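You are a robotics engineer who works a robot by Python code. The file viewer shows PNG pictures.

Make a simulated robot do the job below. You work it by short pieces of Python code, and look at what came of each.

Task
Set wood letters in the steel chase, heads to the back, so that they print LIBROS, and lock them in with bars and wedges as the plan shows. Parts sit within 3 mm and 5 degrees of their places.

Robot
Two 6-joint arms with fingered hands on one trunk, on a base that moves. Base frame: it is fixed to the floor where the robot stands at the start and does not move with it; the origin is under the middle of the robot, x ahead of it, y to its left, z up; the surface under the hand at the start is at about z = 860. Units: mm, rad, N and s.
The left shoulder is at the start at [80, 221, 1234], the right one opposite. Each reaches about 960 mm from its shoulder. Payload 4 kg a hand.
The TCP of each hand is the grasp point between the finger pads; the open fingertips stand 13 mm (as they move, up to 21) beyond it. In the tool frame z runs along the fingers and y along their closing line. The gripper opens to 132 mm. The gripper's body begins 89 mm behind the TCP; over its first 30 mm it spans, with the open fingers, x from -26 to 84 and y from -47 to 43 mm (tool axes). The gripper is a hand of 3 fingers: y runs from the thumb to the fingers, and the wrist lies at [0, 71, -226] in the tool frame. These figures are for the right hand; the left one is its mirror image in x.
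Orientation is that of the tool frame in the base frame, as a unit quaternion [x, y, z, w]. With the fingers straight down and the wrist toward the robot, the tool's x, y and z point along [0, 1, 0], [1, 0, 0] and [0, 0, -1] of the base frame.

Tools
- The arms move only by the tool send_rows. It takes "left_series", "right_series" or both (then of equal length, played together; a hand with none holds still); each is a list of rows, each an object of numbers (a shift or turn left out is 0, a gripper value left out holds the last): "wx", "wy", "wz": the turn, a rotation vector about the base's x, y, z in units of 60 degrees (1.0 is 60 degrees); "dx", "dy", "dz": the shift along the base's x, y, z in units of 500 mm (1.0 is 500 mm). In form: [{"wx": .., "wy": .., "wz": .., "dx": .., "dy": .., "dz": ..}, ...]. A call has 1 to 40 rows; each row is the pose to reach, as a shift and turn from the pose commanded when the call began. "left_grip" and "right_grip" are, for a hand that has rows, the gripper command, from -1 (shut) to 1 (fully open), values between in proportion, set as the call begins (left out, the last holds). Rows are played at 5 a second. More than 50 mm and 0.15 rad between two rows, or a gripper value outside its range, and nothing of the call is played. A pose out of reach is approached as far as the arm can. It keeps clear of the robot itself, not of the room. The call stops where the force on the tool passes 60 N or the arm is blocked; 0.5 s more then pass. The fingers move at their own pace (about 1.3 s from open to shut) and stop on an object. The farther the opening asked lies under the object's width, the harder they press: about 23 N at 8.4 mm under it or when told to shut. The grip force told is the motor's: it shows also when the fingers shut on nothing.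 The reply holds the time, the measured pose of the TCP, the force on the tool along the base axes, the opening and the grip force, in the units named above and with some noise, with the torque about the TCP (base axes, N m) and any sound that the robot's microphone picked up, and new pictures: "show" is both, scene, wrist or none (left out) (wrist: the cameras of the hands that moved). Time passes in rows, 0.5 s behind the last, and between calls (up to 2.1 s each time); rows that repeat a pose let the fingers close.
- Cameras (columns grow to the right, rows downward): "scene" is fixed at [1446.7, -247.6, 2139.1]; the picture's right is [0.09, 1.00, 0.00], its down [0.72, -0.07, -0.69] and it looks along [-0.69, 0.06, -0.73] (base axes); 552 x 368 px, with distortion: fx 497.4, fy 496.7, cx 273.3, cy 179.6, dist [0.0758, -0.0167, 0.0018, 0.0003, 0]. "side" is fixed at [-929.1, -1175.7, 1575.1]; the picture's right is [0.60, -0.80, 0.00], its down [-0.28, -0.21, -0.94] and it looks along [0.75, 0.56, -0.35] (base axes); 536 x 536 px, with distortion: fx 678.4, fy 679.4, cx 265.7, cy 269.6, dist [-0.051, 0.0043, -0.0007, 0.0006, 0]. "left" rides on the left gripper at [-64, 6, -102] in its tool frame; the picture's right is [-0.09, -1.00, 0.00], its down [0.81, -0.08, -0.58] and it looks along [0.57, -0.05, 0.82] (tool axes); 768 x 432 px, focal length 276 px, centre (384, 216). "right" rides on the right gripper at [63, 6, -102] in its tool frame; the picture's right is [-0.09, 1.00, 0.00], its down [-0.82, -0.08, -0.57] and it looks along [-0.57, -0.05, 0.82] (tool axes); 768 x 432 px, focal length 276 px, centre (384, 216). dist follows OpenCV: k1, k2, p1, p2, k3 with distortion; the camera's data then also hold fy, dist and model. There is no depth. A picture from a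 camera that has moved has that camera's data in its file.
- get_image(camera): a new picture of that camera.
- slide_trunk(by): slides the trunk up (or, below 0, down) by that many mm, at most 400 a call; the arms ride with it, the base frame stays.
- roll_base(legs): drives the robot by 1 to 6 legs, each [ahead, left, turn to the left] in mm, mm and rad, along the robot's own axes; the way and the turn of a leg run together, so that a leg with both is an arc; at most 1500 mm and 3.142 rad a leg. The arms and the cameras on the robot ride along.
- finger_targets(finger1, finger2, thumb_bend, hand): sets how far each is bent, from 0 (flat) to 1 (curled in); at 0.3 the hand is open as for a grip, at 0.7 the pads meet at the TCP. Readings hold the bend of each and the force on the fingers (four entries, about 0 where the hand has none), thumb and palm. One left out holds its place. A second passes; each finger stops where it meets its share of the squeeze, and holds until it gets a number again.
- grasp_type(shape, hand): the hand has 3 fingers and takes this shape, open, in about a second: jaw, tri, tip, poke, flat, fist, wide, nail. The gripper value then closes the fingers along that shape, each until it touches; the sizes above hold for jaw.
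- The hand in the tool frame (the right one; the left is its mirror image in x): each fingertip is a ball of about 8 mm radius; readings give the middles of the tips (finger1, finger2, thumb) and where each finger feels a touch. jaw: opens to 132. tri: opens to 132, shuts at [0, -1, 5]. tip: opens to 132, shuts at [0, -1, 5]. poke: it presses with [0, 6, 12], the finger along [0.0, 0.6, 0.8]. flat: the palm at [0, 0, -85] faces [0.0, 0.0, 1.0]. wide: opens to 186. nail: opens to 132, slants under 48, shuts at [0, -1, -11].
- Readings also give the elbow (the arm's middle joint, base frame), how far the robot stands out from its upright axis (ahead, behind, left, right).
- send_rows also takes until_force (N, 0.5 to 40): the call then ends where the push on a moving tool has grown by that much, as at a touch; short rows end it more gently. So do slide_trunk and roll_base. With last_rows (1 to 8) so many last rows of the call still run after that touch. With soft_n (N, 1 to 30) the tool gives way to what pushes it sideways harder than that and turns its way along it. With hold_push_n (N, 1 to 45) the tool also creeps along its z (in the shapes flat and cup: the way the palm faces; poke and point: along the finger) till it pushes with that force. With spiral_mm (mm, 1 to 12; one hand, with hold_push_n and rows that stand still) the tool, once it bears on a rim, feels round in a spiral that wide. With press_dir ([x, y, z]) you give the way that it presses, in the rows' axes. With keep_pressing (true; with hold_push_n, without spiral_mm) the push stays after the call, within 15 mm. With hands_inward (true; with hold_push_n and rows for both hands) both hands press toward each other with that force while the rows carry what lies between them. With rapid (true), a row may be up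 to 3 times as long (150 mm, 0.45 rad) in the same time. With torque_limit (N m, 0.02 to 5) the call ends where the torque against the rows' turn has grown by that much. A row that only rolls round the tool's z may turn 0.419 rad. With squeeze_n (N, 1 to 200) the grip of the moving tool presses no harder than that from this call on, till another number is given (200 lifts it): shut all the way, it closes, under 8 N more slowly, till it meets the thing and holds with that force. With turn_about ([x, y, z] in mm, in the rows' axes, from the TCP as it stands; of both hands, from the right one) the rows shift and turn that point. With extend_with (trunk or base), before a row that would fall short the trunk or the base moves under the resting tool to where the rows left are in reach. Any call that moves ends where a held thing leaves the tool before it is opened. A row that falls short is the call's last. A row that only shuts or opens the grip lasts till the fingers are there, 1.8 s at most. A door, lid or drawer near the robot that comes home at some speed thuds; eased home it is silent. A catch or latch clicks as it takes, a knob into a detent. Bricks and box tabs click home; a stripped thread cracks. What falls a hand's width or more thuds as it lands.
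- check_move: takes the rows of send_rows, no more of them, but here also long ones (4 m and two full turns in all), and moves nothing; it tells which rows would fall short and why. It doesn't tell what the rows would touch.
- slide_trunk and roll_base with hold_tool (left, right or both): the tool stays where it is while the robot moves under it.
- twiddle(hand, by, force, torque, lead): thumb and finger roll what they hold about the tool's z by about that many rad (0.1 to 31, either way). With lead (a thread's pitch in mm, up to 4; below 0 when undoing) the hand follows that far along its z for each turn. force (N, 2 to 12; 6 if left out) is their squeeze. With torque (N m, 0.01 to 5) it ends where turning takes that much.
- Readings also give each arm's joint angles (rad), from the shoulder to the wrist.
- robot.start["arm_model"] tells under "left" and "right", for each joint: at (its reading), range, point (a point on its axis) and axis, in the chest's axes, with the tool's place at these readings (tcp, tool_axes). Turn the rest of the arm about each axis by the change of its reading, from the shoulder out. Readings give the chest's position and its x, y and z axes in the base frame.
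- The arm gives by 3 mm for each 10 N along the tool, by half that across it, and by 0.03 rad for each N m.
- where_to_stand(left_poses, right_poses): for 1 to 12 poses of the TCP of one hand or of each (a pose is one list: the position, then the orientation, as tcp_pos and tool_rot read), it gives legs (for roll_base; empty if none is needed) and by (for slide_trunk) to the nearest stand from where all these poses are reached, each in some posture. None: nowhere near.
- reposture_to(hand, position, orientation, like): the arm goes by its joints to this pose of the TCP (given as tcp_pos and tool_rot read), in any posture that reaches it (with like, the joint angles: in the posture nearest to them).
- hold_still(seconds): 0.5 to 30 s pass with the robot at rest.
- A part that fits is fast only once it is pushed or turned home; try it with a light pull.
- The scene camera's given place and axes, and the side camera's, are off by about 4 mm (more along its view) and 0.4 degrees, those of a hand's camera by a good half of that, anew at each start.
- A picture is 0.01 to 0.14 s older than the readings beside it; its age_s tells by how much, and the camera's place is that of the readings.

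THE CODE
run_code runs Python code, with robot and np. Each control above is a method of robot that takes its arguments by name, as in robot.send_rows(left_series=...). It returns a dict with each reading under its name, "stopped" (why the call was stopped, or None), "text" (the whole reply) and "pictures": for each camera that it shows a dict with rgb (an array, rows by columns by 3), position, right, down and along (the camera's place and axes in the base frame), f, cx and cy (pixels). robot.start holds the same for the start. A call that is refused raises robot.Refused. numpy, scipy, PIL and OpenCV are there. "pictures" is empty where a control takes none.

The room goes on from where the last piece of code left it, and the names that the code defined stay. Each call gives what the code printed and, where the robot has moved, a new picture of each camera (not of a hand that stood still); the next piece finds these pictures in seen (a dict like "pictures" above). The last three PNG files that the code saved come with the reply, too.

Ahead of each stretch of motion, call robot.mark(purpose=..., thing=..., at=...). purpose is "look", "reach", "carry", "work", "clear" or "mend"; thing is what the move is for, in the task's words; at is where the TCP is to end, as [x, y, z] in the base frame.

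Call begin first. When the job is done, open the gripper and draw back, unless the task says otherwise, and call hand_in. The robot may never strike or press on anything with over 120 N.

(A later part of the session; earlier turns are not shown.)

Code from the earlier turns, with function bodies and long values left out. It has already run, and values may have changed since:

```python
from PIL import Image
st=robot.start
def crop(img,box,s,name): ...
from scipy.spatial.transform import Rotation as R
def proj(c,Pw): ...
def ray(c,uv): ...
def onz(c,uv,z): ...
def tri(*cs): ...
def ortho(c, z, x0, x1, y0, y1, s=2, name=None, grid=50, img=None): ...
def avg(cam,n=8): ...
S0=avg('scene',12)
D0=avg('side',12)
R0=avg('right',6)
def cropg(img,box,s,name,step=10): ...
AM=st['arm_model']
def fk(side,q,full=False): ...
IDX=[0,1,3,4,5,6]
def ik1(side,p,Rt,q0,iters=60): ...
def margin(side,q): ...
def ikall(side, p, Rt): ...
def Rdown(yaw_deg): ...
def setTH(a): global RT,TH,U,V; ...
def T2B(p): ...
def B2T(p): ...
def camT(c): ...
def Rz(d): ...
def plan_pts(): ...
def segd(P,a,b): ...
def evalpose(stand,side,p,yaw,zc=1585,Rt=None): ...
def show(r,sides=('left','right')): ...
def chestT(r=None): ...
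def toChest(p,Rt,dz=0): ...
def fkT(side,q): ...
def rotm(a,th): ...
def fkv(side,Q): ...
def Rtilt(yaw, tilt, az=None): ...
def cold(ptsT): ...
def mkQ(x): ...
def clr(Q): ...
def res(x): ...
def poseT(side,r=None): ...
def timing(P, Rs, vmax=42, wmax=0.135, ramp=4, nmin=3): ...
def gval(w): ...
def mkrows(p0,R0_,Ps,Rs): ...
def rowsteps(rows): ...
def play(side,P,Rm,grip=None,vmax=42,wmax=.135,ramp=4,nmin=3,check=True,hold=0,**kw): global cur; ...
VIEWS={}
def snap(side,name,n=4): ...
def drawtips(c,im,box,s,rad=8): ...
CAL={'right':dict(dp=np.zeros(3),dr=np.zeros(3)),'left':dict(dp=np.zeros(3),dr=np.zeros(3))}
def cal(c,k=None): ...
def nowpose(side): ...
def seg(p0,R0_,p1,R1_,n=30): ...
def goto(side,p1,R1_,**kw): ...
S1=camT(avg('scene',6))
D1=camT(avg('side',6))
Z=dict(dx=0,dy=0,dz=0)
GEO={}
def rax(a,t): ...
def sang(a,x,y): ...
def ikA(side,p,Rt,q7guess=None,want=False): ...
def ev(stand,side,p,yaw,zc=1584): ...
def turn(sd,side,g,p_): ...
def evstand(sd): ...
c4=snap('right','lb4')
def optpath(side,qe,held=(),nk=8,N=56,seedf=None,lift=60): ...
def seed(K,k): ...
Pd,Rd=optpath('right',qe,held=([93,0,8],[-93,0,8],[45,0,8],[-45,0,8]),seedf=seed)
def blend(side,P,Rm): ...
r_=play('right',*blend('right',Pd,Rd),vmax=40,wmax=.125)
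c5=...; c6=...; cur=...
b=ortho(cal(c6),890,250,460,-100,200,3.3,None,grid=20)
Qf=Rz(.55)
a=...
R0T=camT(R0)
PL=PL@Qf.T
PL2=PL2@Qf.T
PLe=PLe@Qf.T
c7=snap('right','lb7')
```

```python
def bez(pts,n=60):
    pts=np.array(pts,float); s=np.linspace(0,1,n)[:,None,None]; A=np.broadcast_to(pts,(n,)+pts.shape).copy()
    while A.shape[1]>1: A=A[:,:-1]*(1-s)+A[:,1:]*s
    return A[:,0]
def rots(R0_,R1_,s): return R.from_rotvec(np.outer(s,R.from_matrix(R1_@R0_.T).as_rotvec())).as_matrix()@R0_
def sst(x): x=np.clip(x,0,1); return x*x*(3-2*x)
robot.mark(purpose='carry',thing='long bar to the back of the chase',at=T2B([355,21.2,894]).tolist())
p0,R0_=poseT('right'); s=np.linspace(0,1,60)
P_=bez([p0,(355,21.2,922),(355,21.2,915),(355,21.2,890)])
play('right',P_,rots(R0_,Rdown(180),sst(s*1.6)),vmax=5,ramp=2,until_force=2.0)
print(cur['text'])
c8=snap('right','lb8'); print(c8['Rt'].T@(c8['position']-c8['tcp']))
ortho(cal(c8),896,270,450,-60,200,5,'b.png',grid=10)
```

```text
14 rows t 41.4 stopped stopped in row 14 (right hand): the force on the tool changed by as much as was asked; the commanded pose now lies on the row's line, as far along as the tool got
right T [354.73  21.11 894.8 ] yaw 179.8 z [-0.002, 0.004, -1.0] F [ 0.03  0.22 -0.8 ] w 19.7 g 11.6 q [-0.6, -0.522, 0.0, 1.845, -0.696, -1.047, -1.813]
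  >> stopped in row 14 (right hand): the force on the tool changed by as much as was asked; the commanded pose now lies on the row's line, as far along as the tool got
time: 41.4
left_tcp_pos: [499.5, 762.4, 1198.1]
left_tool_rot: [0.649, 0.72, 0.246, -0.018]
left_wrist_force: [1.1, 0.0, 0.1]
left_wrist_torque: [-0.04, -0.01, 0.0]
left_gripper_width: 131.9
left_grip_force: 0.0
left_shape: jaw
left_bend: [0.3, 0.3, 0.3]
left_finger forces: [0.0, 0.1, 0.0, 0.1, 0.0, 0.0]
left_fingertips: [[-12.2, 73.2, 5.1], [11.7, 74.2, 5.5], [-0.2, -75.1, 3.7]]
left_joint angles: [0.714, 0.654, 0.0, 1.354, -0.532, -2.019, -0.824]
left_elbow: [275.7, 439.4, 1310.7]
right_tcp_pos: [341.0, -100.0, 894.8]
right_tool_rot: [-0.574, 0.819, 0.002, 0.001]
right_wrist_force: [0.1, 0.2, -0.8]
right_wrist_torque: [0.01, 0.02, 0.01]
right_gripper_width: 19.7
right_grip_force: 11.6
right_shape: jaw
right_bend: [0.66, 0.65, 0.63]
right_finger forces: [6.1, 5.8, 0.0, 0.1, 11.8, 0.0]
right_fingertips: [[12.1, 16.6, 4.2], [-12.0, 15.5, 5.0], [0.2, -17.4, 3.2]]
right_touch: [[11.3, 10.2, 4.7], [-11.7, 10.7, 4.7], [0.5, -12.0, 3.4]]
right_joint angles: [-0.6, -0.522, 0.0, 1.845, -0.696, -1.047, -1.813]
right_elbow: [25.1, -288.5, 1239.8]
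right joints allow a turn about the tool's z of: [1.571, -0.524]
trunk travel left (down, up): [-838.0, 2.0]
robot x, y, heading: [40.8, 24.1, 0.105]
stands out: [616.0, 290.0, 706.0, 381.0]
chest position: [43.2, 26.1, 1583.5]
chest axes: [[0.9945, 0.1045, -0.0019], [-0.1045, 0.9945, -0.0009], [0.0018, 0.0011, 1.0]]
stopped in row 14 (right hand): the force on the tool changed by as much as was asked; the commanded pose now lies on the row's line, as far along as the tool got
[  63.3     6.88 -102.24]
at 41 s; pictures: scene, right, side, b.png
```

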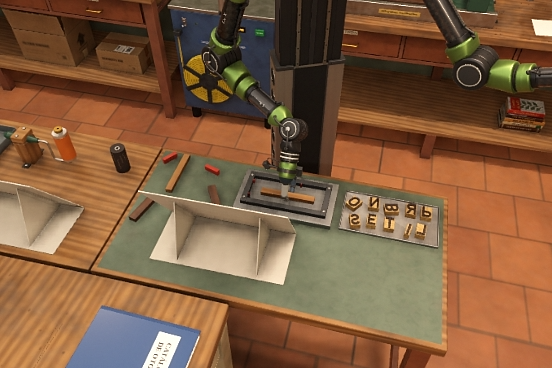

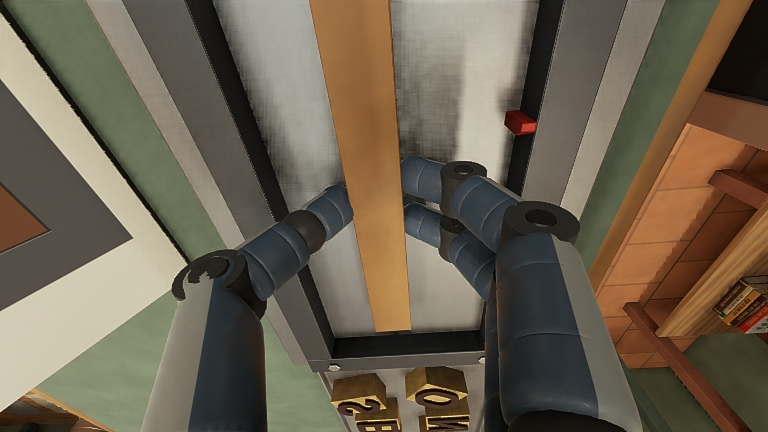

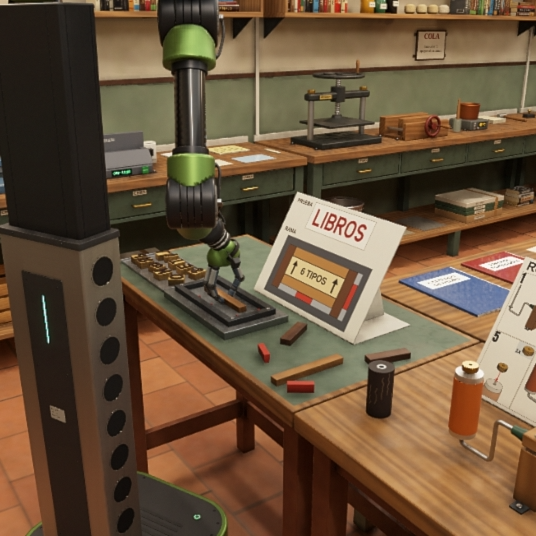

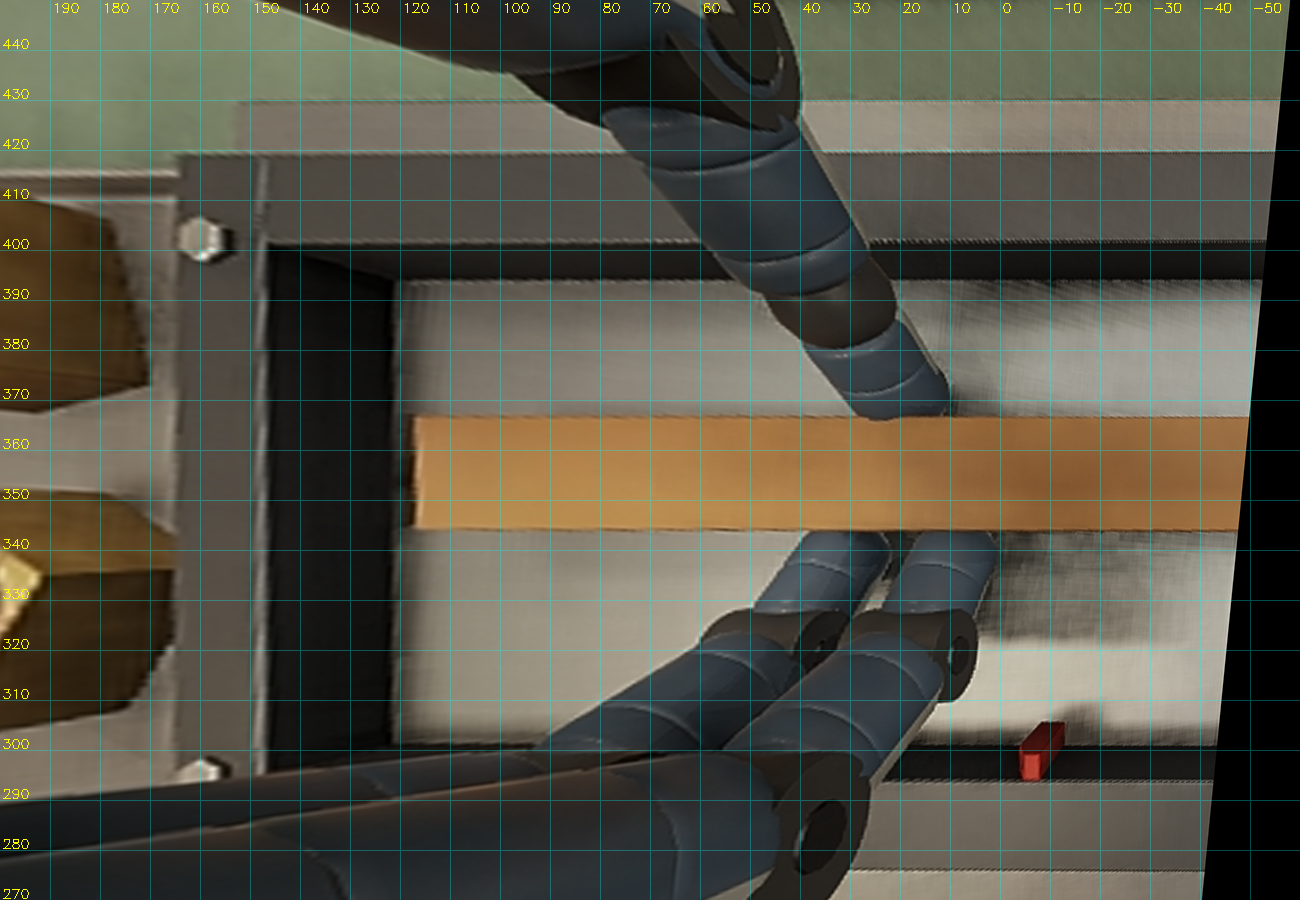

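```python
robot.mark(purpose='work',thing='long bar against the back wall',at=T2B([392,21.2,904]).tolist())
p0,R0_=poseT('right'); s=np.linspace(0,1,80)
tipl=np.array([0,24.3,4.6]); t0_=p0+Rdown(180)@tipl
du=np.interp(s,[0,.12,.45,1],[0,0,11,45]); ang=20*sst((s-.08)/.4)
Rs_=np.array([Rtilt(180,a,0) for a in ang]); Rs_=rots(R0_,Rdown(180),np.minimum(1,s*4))@Rdown(180).T@Rs_
tip=t0_+np.outer(du,[1,0,0])+np.outer(2*sst(s*3),[0,0,1]); P_=tip-Rs_@tipl; P_+=np.outer(np.maximum(0,1-s*4),p0-P_[0])
play('right',P_,Rs_,vmax=5,wmax=.07,ramp=2,grip=gval(32),until_force=4)
print(cur['right_finger forces'],cur.get('right_touch'))
c9=snap('right','lb9'); print(c9['Rt'].T@(c9['position']-c9['tcp']))
ortho(cal(c9),897,270,450,-60,200,5,'b.png',grid=10)
```

```text
14 rows t 45.0 stopped stopped in row 14 (right hand): the force on the tool changed by as much as was asked; the commanded pose now lies on the row's line, as far along as the tool got
right T [392.43  19.98 904.6 ] yaw 179.8 z [0.344, -0.002, -0.939] F [-4.08 -0.19  0.5 ] w 33.0 g 0.0 q [-0.794, -0.527, 0.0, 1.759, -1.138, -1.129, -1.417]
  >> stopped in row 14 (right hand): the force on the tool changed by as much as was asked; the commanded pose now lies on the row's line, as far along as the tool got
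[1.7, 1.7, 0.1, 0.1, 0.1, 0.0] [[10.7, 19.7, 7.6], [-12.1, 19.0, 7.8], None]
[  63.37    5.74 -103.14]
at 45 s; pictures: scene, right, side, b.png
```

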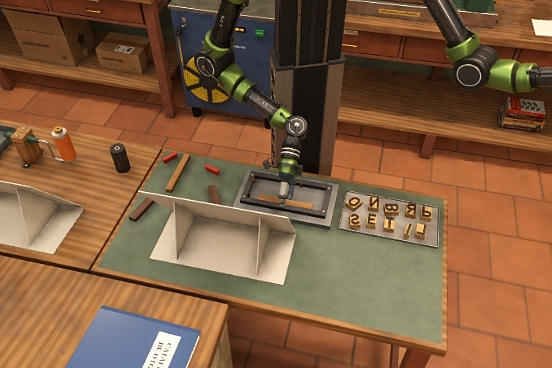

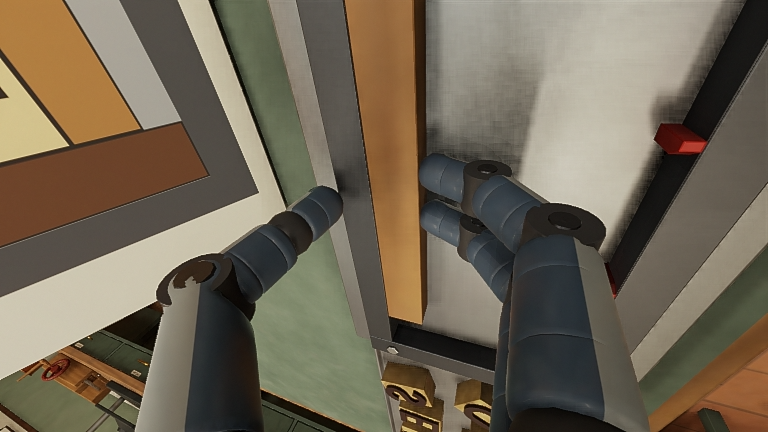

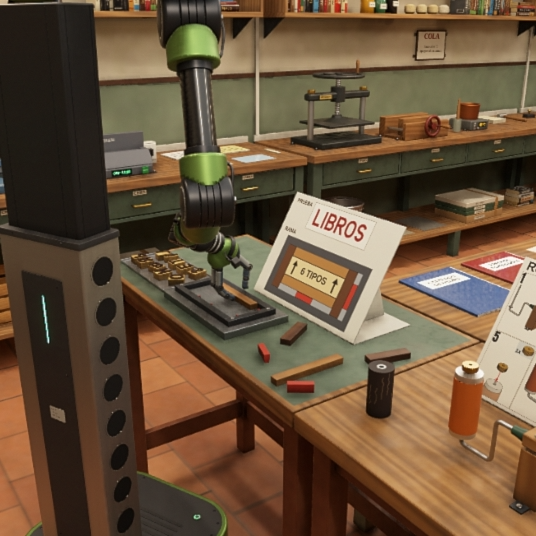

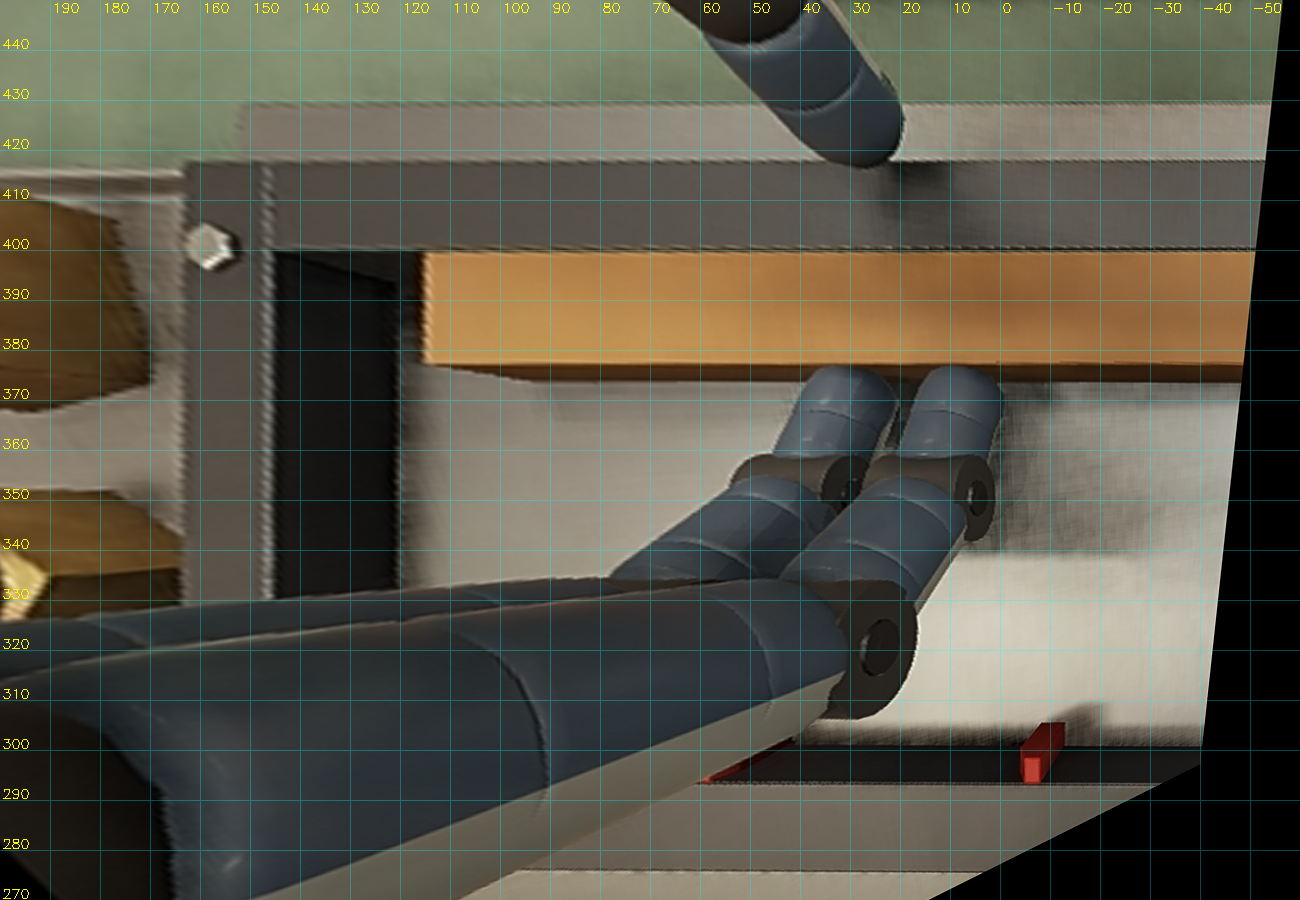

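```python
from scipy.ndimage import maximum_filter1d, gaussian_filter1d
def yawof(Rm):
    # yaw after taking the lean out
    z=Rm[:,2]; ax=np.cross(z,[0,0,-1.]); n=np.linalg.norm(ax)
    L=R.from_rotvec(ax/n*np.arctan2(n,-z[2])).as_matrix() if n>1e-9 else np.eye(3)
    y=(L@Rm)[:,1]; return np.degrees(np.arctan2(y[1],y[0])), R.from_matrix(L.T).as_rotvec()
def autotilt(side,P,Rs,m=.04):
    C,o=chestT(); sh=o+C@GEO[side]['pts'][1]; need=np.zeros(len(P)); AX=[]
    for i,(p,Rm) in enumerate(zip(P,Rs)):
        w=p+Rm@GEO[side]['wt']-sh; a=np.arctan2(w[1],w[0]); ax=np.array([np.sin(a),-np.cos(a),0]); AX.append(ax)
        for t in np.arange(0,45,1.):
            q,ok=ikA(side,*toChest(p,rax(ax,np.radians(t))@Rm))
            if not ok or q[5]>-2.007+m: break
        need[i]=t
    if need.max()==0: return Rs
    n=len(P); env=gaussian_filter1d(maximum_filter1d(need,n//5,mode='nearest'),n/14,mode='nearest')
    s=np.linspace(0,1,n); w0=sst(s*6); w1=sst((1-s)*6)
    env=np.maximum(need,env*w0*w1+need[-1]*(1-w1)); env=gaussian_filter1d(env,1.,mode='nearest'); env[0]=0; env[-1]=need[-1]
    print('lean up to %.0f, at end %.0f'%(env.max(),env[-1]))
    return np.array([rax(ax,np.radians(t))@Rm for ax,t,Rm in zip(AX,env,Rs)])
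def transfer(side,p1,yaw1,up0=45,up1=25,turn=None,y0=.1,y1=.92,n=90,back=(0,0,0),via=None):
    p0,R0_=poseT(side); p1=np.array(p1,float); ya,lean=yawof(R0_); Zu=np.array([0,0,1.])
    d=(yaw1-ya+180)%360-180
    if turn is not None: d+=360*round((turn-d)/360)
    top=max(p0[2]+up0,p1[2]+up1)
    a=p0+back; a[2]=top; b=p1.copy(); b[2]=top
    P=bez([p0,p0+back+Zu*up0*.6,a]+([via] if via is not None else [])+[b,p1+Zu*up1*.6,p1],n); s=np.linspace(0,1,n)
    yw=ya+d*sst((s-y0)/(y1-y0))
    Rs=np.array([R.from_rotvec(lean*(1-k)).as_matrix()@Rdown(y) for y,k in zip(yw,sst((s-.05)/.55))])
    Rs=autotilt(side,P,Rs)
    Qs=np.array([ikA(side,*toChest(p,Rm))[0] for p,Rm in zip(P,Rs)]); rg=np.array(AM[side]['range'])
    mg=np.minimum(Qs-rg[:,0],rg[:,1]-Qs)[:,IDX].min(0); _,_,pts=fkv(side,Qs)
    hand=np.concatenate([P+Rs@np.array(o_) for o_ in ([0,65,-30.],[0,-65,-30.],[84*(1 if side=='right' else -1),0,-100.],[0,71,-226.])])
    print('turn %.0f'%d,'margins',mg,'col %.0f'%cold(pts[:,3]).min(),'plan %.0f'%np.linalg.norm(hand[:,None]-PL[None],axis=-1).min(),'maxjump %.2f'%np.abs(np.diff(Qs,axis=0)).max(),'top %.0f'%P[:,2].max())
    return P,Rs
for yw in (90,0,180,-90): 
    q,ok=ikA('right',*toChest((347,131,910),Rdown(yw))); print(yw,q,margin('right',q).min())
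robot.mark(purpose='reach',thing='short dark bar',at=T2B([400,-218,878]).tolist())
P_,R_=transfer('right',(400,-218,908),121.5,up0=55,up1=30,back=(-4,0,0))
play('right',P_,R_,grip=gval(50))
c=snap('right','da0'); print(c['Rt'].T@(c['position']-c['tcp']))
ortho(cal(c),877,320,480,-300,-130,6,'b.png',grid=10)
```

```text
90 [-0.69 -0.03  0.    1.5  -0.31 -2.1  -0.5 ] -0.09103112202721331
0 [-0.42 -0.09  0.    1.56  0.55 -1.92  0.93] 0.09085196320554823
180 [-0.82 -0.27  0.    1.73 -0.69 -1.29 -1.73] 0.7162590295107554
-90 [-0.45 -0.35  0.    1.79  0.53 -0.93  2.26] 0.7441876408543813
turn -58 margins [1.08 0.52 0.51 1.73 0.87 0.93] col 9 plan 80 maxjump 0.03 top 948
CHECK: right hand would fall short: row 9, 10, 11, 12, 13 (row 9: the arm would meet the robot's body; short by 18.0 mm and 0.07 rad; no clear posture reaches the last pose from here; it does with the base 100.0 mm ahead and 0.0 to the left; it does with the tool turned by [-0.227, 0.14, 0.0] rad about the base axes; with extend_with the robot looks for a place from which the rows are in reach)
right fingertips at the last pose, as now bent (base frame): [[288.0, -318.0, 902.0], [311.0, -313.0, 902.0], [309.0, -364.0, 904.0]]
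[  63.37    5.74 -103.14]
at 45 s; pictures: scene, side, b.png
```

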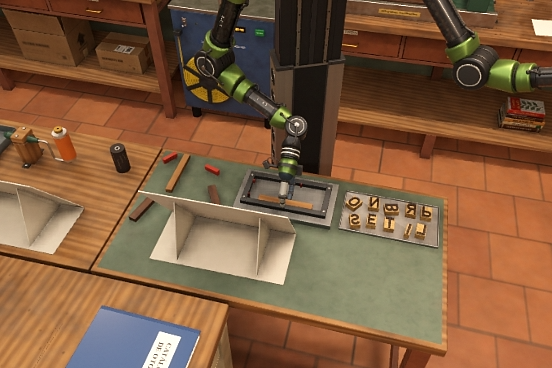

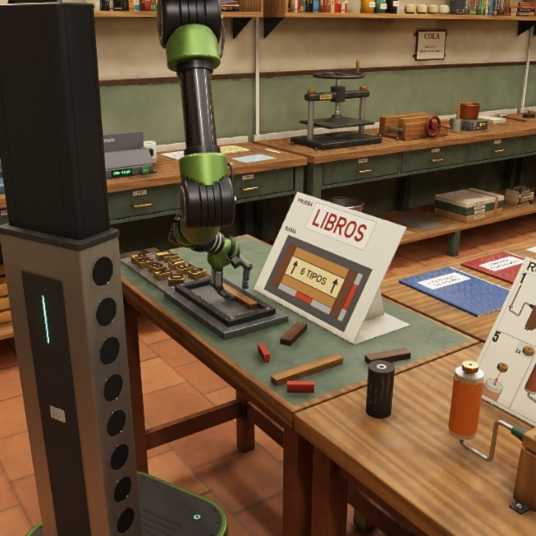

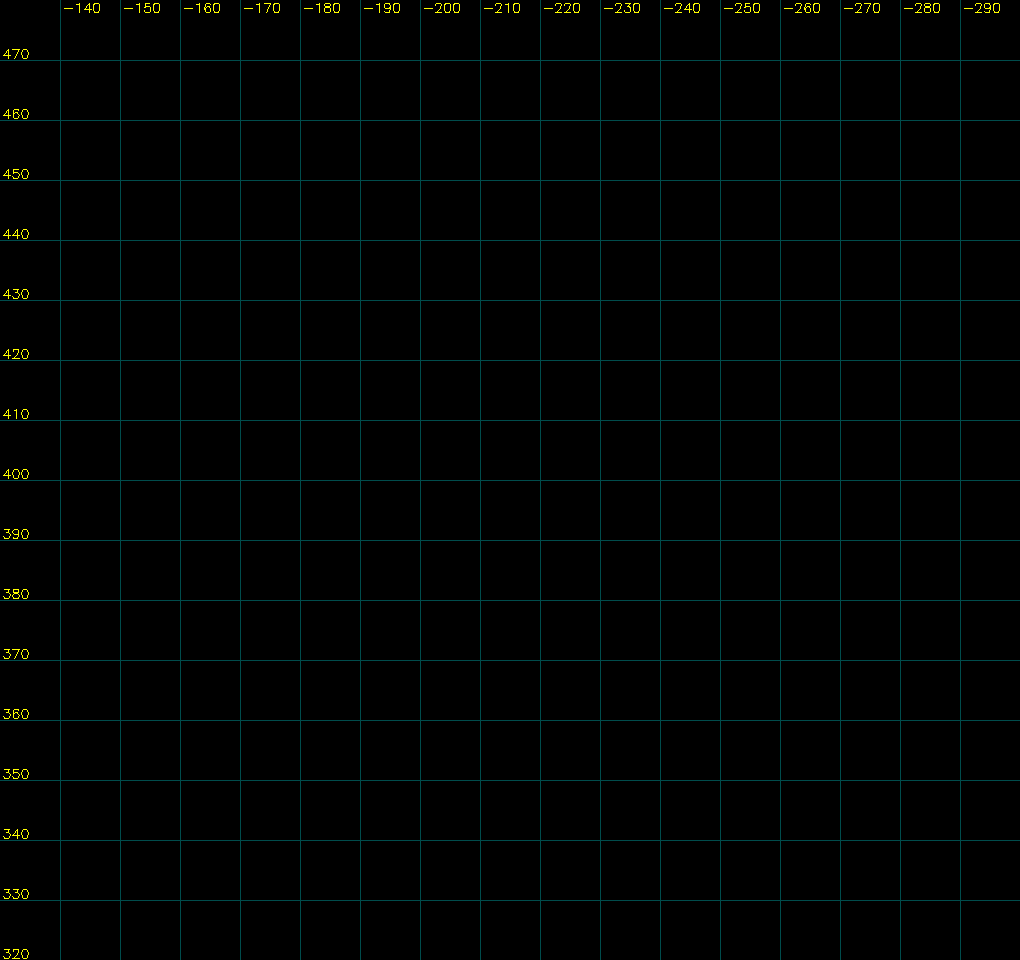

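```python
Ps,Rs=timing(P_,R_); Qs=np.array([ikA('right',*toChest(p,Rm))[0] for p,Rm in zip(Ps,Rs)]); print(cold(fkv('right',Qs)[2][:,3]).round(0))
P_,R_=transfer('right',(400,-218,908),31.5,up0=55,up1=25,back=(-4,0,0),turn=-148,y0=.08,y1=.7)
play('right',P_,R_,check='only')
```

```text
[214. 216. 207. 189. 162. 130.  96.  65.  39.  20.  11.  11.  12.]
lean up to 9, at end 0
turn -148 margins [1.08 0.61 0.59 1.73 0.05 1.53] col 60 plan 62 maxjump 0.04 top 947
ok 25 (np.float64(34.740814301117574), np.float64(0.13550144736092976))
at 45 s; pictures: scene, side
```

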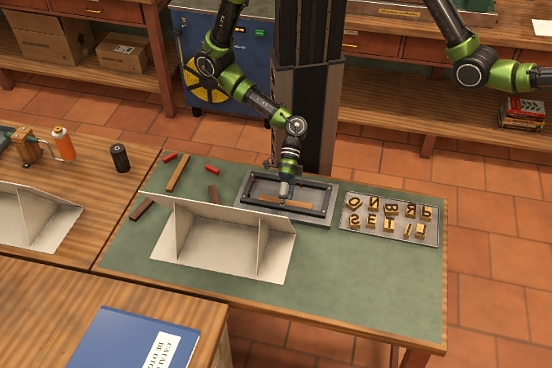

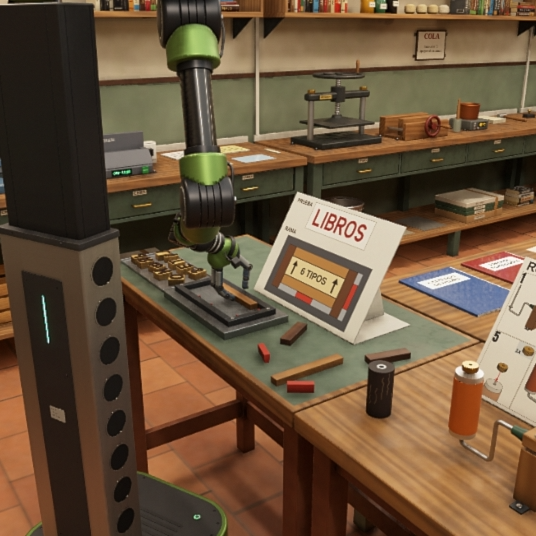

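```python
print('plan foot',onz(cal(c6),(272.5,187.5),862),onz(cal(c6),(204,0),862))
P_,R_=transfer('right',(399,-218,908),31.5,up0=55,up1=25,back=(-4,0,0),turn=-148,y0=.06,y1=.64)
def playg(side,P,Rm,**kw): return play(side,P,Rm,**kw)
r_=play('right',P_,R_,grip=gval(122),wmax=.145)
c=snap('right','da0'); print(c['Rt'].T@(c['position']-c['tcp']))
ortho(cal(c),877,320,490,-300,-130,6,'b.png',grid=10)
```

```text
plan foot [489.23  84.18 862.  ] [489.32 -68.74 862.  ]
lean up to 11, at end 0
turn -148 margins [1.08 0.62 0.58 1.73 0.05 1.55] col 54 plan 63 maxjump 0.04 top 947
CHECK: right hand would fall short: row 20 (row 20: the arm would meet the robot's body; short by 3.0 mm and 0.017 rad; another posture of the arm reaches the last pose; with extend_with the robot looks for a place from which the rows are in reach)
right fingertips at the last pose, as now bent (base frame): [[325.0, -323.0, 902.0], [330.0, -346.0, 902.0], [279.0, -345.0, 904.0]]
[  63.37    5.74 -103.14]
at 45 s; pictures: scene, side, b.png
```

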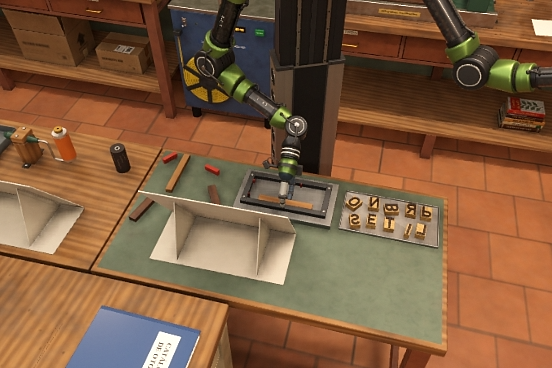

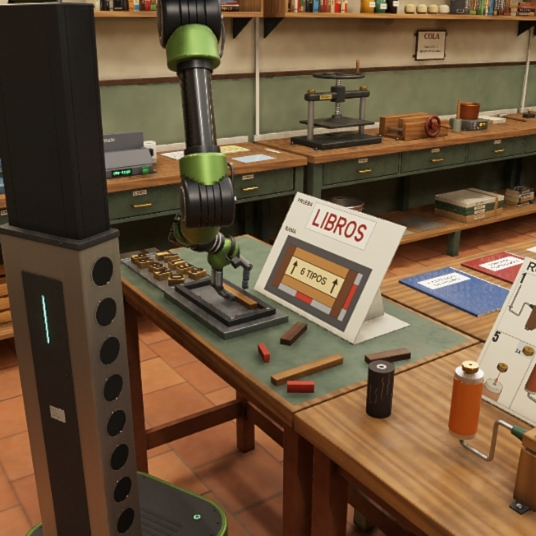

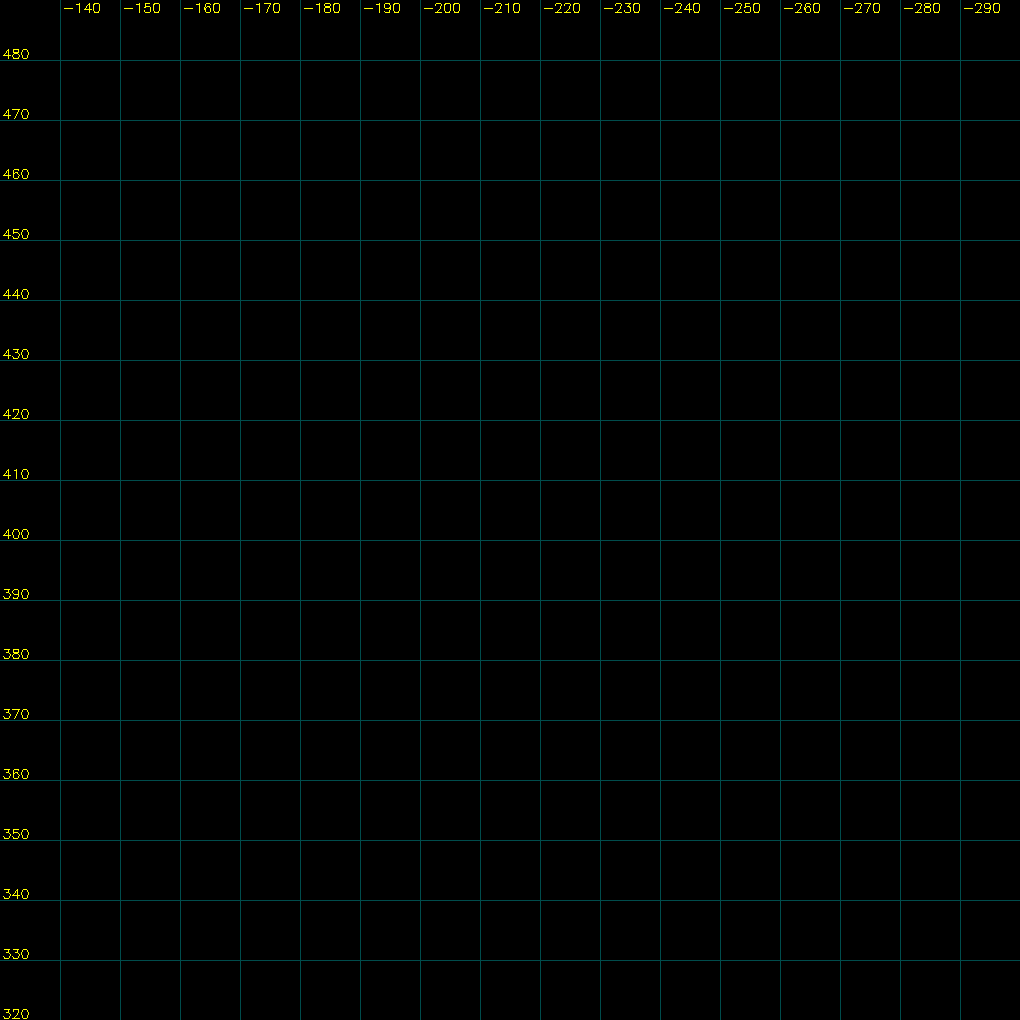

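```python
P_,R_=transfer('right',(401,-218,905),31.5,up0=36,up1=25,back=(-4,0,0),turn=-148,y0=.1,y1=.8,via=(455,-150,940))
r_=play('right',P_,R_,grip=gval(122),wmax=.14)
if r_:
    c=snap('right','da0'); print(c['Rt'].T@(c['position']-c['tcp']))
    ortho(cal(c),877,320,490,-300,-130,6,'b.png',grid=10)
```

```text
lean up to 4, at end 0
turn -148 margins [1.08 0.6  0.63 1.73 0.05 1.51] col 84 plan 60 maxjump 0.03 top 936
24 rows t 50.2 stopped None
right T [ 402.46 -217.18  906.2 ] yaw 31.6 z [0.004, -0.008, -1.0] F [0.59 0.42 0.3 ] w 122.3 g 0.0 q [0.648, -0.278, 0.0, 1.717, -0.492, -1.943, -0.808]
[  63.69    5.9  -101.95]
at 50 s; pictures: scene, right, side, b.png
```

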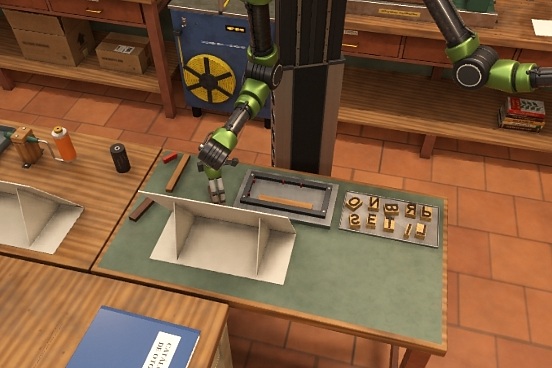

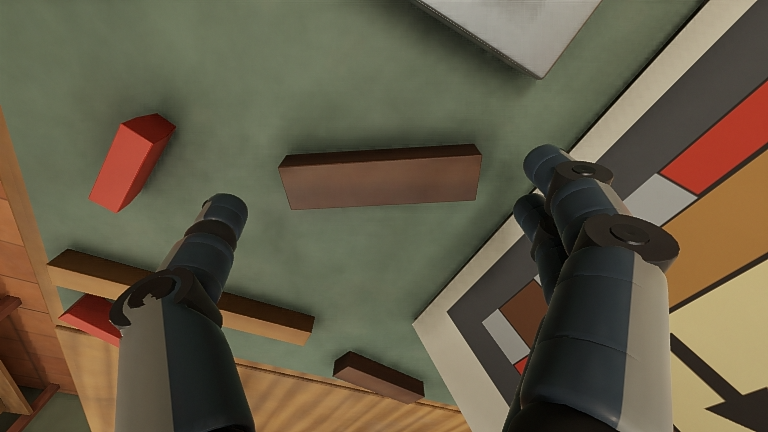

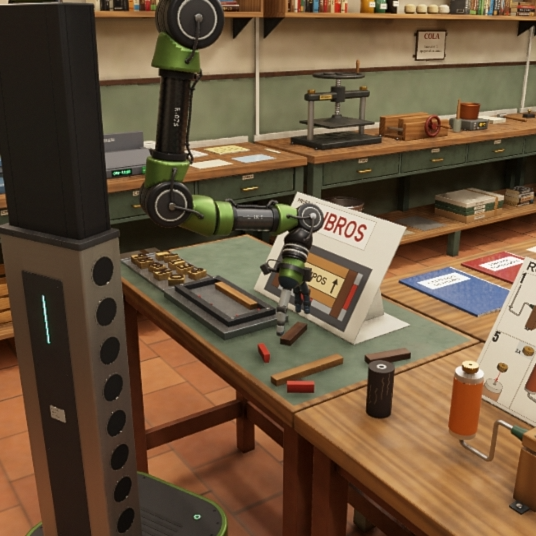

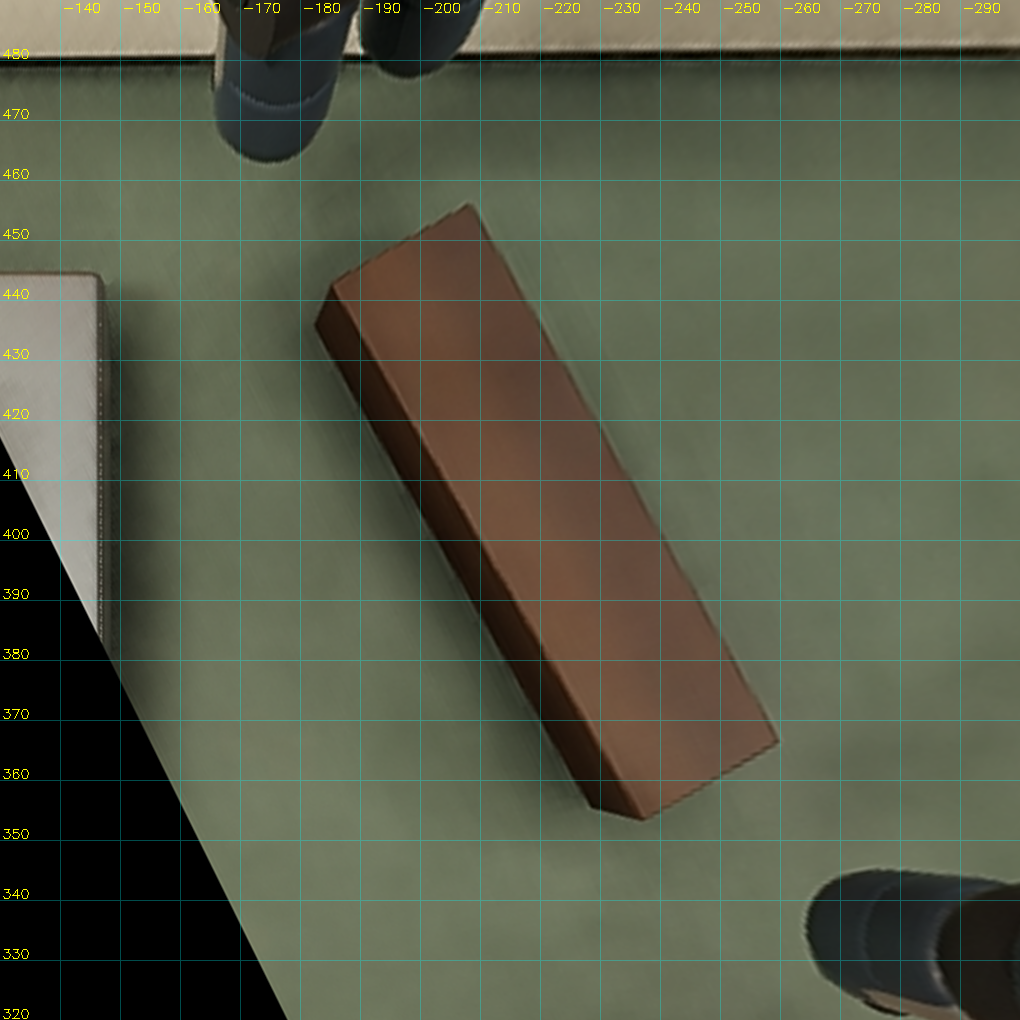

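```python
EXT={}
for side in ('left','right'):
    k=camT(st['pictures'][side]); p_,R_0=poseT(side,st); A=np.array([k['right'],k['down'],k['along']]).T
    print(side,R_0.T@(k['position']-p_),R.from_matrix(R_0.T@A).as_rotvec(degrees=True))
    EXT[side]=[R_0.T@(k['position']-p_),R.from_matrix(R_0.T@A).as_matrix()]
k=camT(robot.get_image(camera='right')['pictures']['right']); print(k['position'],c['position'],camT(seen['right'])['position'])
Ls=[v for v in VIEWS.values() if v['side']=='right']; Ls=list({tuple(np.round(v['position'],2)):v for v in Ls}.values())
offs=np.array([v['Rt'].T@(v['position']-v['tcp']) for v in Ls]); print(offs.mean(0),offs.std(0))
rv=R.from_matrix(np.array([v['Rt'].T@np.array([v['right'],v['down'],v['along']]).T for v in Ls])); print(rv.mean().as_rotvec(degrees=True),rv.as_rotvec(degrees=True).std(0))
def toolcam(v,ext,dp=(0,0,0)):
    A=ext[1]; return dict(position=ext[0]+A@np.array(dp,float),right=A[:,0],down=A[:,1],along=A[:,2],f=v['f'],cx=v['cx'],cy=v['cy'],rgb=v['rgb'],tcp=np.zeros(3),Rt=np.eye(3),tips=v['tips'])
ex=[offs.mean(0),rv.mean().as_matrix()]
ims=[]
for nm,box in (('da0',(190,130,590,250)),('lb2',(190,130,590,250)),('lb9',(190,130,590,250))):
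    v=VIEWS[nm]; im=cropg(np.clip(v['rgb']*1.5,0,255).astype(np.uint8),box,3.7,None,step=20); ims.append(drawtips(toolcam(v,ex,(1.7,-1.2,0)),im,np.array(box),3.7)); print(v['tips'])
Image.fromarray(np.concatenate(ims)).save('a.png')
```

```text
left [ -64.14    5.89 -101.94] [-26.72  29.14 -92.06]
right [  64.41    5.8  -102.98] [-26.48 -29.03  92.02]
[ 373.74 -159.07 1007.6 ] [ 373.74 -159.07 1007.6 ] [ 373.74 -159.07 1007.6 ]
[  63.5     5.86 -102.66] [0.84 0.98 0.43]
[-26.53 -29.15  92.06] [0.1  0.11 0.05]
[[ 12.2  68.9   5.3]
 [-12.1  69.2   4.8]
 [ -0.5 -69.9   3.6]]
[[ 12.1  29.1   5.9]
 [-12.3  28.7   5.7]
 [ -0.3 -30.    4. ]]
[[ 12.2  24.9   6.5]
 [-12.1  25.6   5.6]
 [ -0.6 -25.8   4.2]]
at 50 s; pictures: a.png
```

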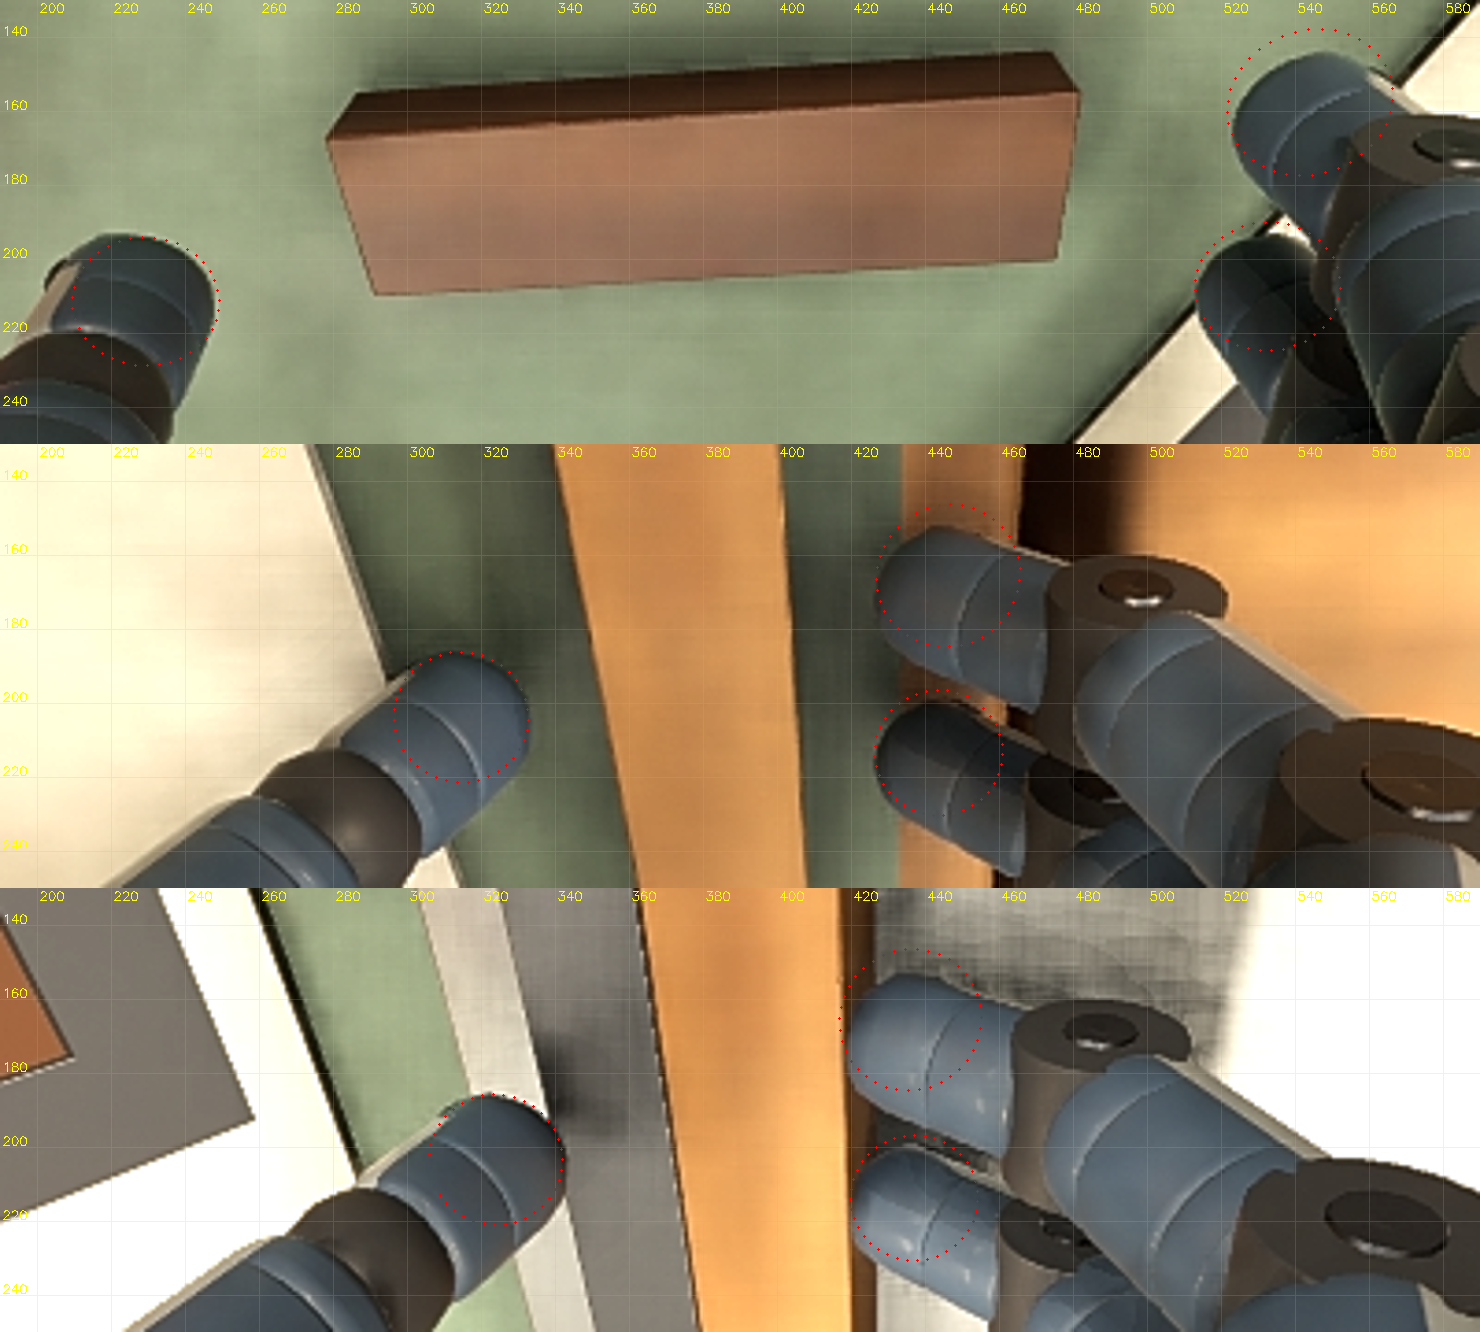

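```python
EXT['right']=[np.array([63.4,5.9,-102.5]),rv.mean().as_matrix()]
CAL['right']['dp']=np.array([1.7,-2.5,0])
POSE={}
def poseT(side,r=None):
    if r is None and side in POSE and POSE[side][0] is cur: return POSE[side][1].copy(),POSE[side][2].copy()
    r=r or cur
    return B2T(r[side+'_tcp_pos']), RT.T@R.from_quat(r[side+'_tool_rot']).as_matrix()
def snap(side,name,n=4):
    c=camT(avg(side,n)); p,Rm=poseT(side,cur); A=np.array([c['right'],c['down'],c['along']]).T; u_,_,v_=np.linalg.svd(A); A=u_@v_
    # fuse the two readings of the same resting pose, and put the camera where that pose says
    Rc=A@EXT[side][1].T; Rf=R.from_matrix(np.array([Rc,Rm])).mean(weights=[.6,.4]).as_matrix()
    pc=c['position']-Rc@EXT[side][0]; pf=.6*pc+.4*p
    c['raw']=(c['position'].copy(),A.copy(),p,Rm)
    c['position']=pf+Rf@EXT[side][0]; c['right'],c['down'],c['along']=(Rf@EXT[side][1]).T
    c['tcp']=pf; c['Rt']=Rf; c['tips']=np.array(cur[side+'_fingertips']); c['side']=side; c['w']=cur[side+'_gripper_width']
    POSE[side]=(cur,pf,Rf); VIEWS[name]=c
    print(name,'pose',pf,'yaw %.2f'%yawof(Rf)[0],'lean',np.degrees(yawof(Rf)[1]),'diff',pc-p)
    return cal(c)
def rect(c,uvs,z):
    q=np.array([onz(c,uv,z)[:2] for uv in uvs]); a=(q[1]-q[0]+q[2]-q[3])/2; b=(q[3]-q[0]+q[2]-q[1])/2
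    print('mid',q.mean(0),'a %.1f @%.1f'%(np.linalg.norm(a),np.degrees(np.arctan2(a[1],a[0]))),'b %.1f @%.1f'%(np.linalg.norm(b),np.degrees(np.arctan2(b[1],b[0]))))
    return q.mean(0),np.degrees(np.arctan2(a[1],a[0]))
c=snap('right','da0')
m,a=rect(c,[(278.2,167.7),(482,154.8),(475.5,200.3),(291.3,209.7)],876.3)
def descend(side,p1,yaw,vmax=12,lat=.55,**kw):
    p0,R0_=poseT(side); p1=np.array(p1,float); s=np.linspace(0,1,50); k=sst(s/lat)
    P=p0+np.outer(k,[1,1,0])*(p1-p0)+np.outer(s,[0,0,1])*(p1-p0)
    return play(side,P,rots(R0_,Rdown(yaw) if np.isscalar(yaw) else yaw,k),vmax=vmax,wmax=.06,ramp=2,**kw)
def close(side,n=10):
    global cur
    cur=robot.send_rows(**{side+'_series':[Z],side+'_grip':-1},squeeze_n=n); show(cur,[side]); print(cur[side+'_finger forces'],cur.get(side+'_touch'),cur[side+'_fingertips'])
if descend('right',(m[0],m[1],877),a):
    close('right',10); c=snap('right','da1')
    cropg(c['rgb'],(220,110,540,270),4.6,'a.png')
```

```text
da0 pose [ 402.19 -216.87  905.72] yaw 31.62 lean [-0.35 -0.1   0.  ] diff [-0.45  0.52 -0.8 ]
mid [ 404.44 -222.03] a 103.6 @30.0 b 26.5 @-59.9
5 rows t 51.7 stopped None
right T [ 404.37 -223.08  876.2 ] yaw 30.0 z [-0.003, 0.003, -1.0] F [-0.12 -0.26 -0.2 ] w 122.3 g 0.1 q [0.679, -0.239, 0.0, 1.595, -0.475, -1.873, -0.773]
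t 53.2 stopped None
right T [ 404.05 -223.09  876.1 ] yaw 29.9 z [-0.003, 0.003, -1.0] F [ 0.54 -0.02  0.5 ] w 98.4 g 9.8 q [0.679, -0.239, 0.0, 1.595, -0.475, -1.873, -0.773]
[4.6, 4.7, 0.0, 0.0, 9.4, 0.0] [[13.0, 51.3, 4.6], [-12.6, 50.5, 4.9], [-0.1, -51.8, 1.9]] [[12.4, 57.2, 4.9], [-12.7, 56.3, 5.2], [0.3, -58.9, 4.8]]
da1 pose [ 403.86 -222.25  874.93] yaw 29.87 lean [0.16 0.19 0.  ] diff [-0.32  1.4  -1.94]
at 53 s; pictures: scene, right, side, a.png
```

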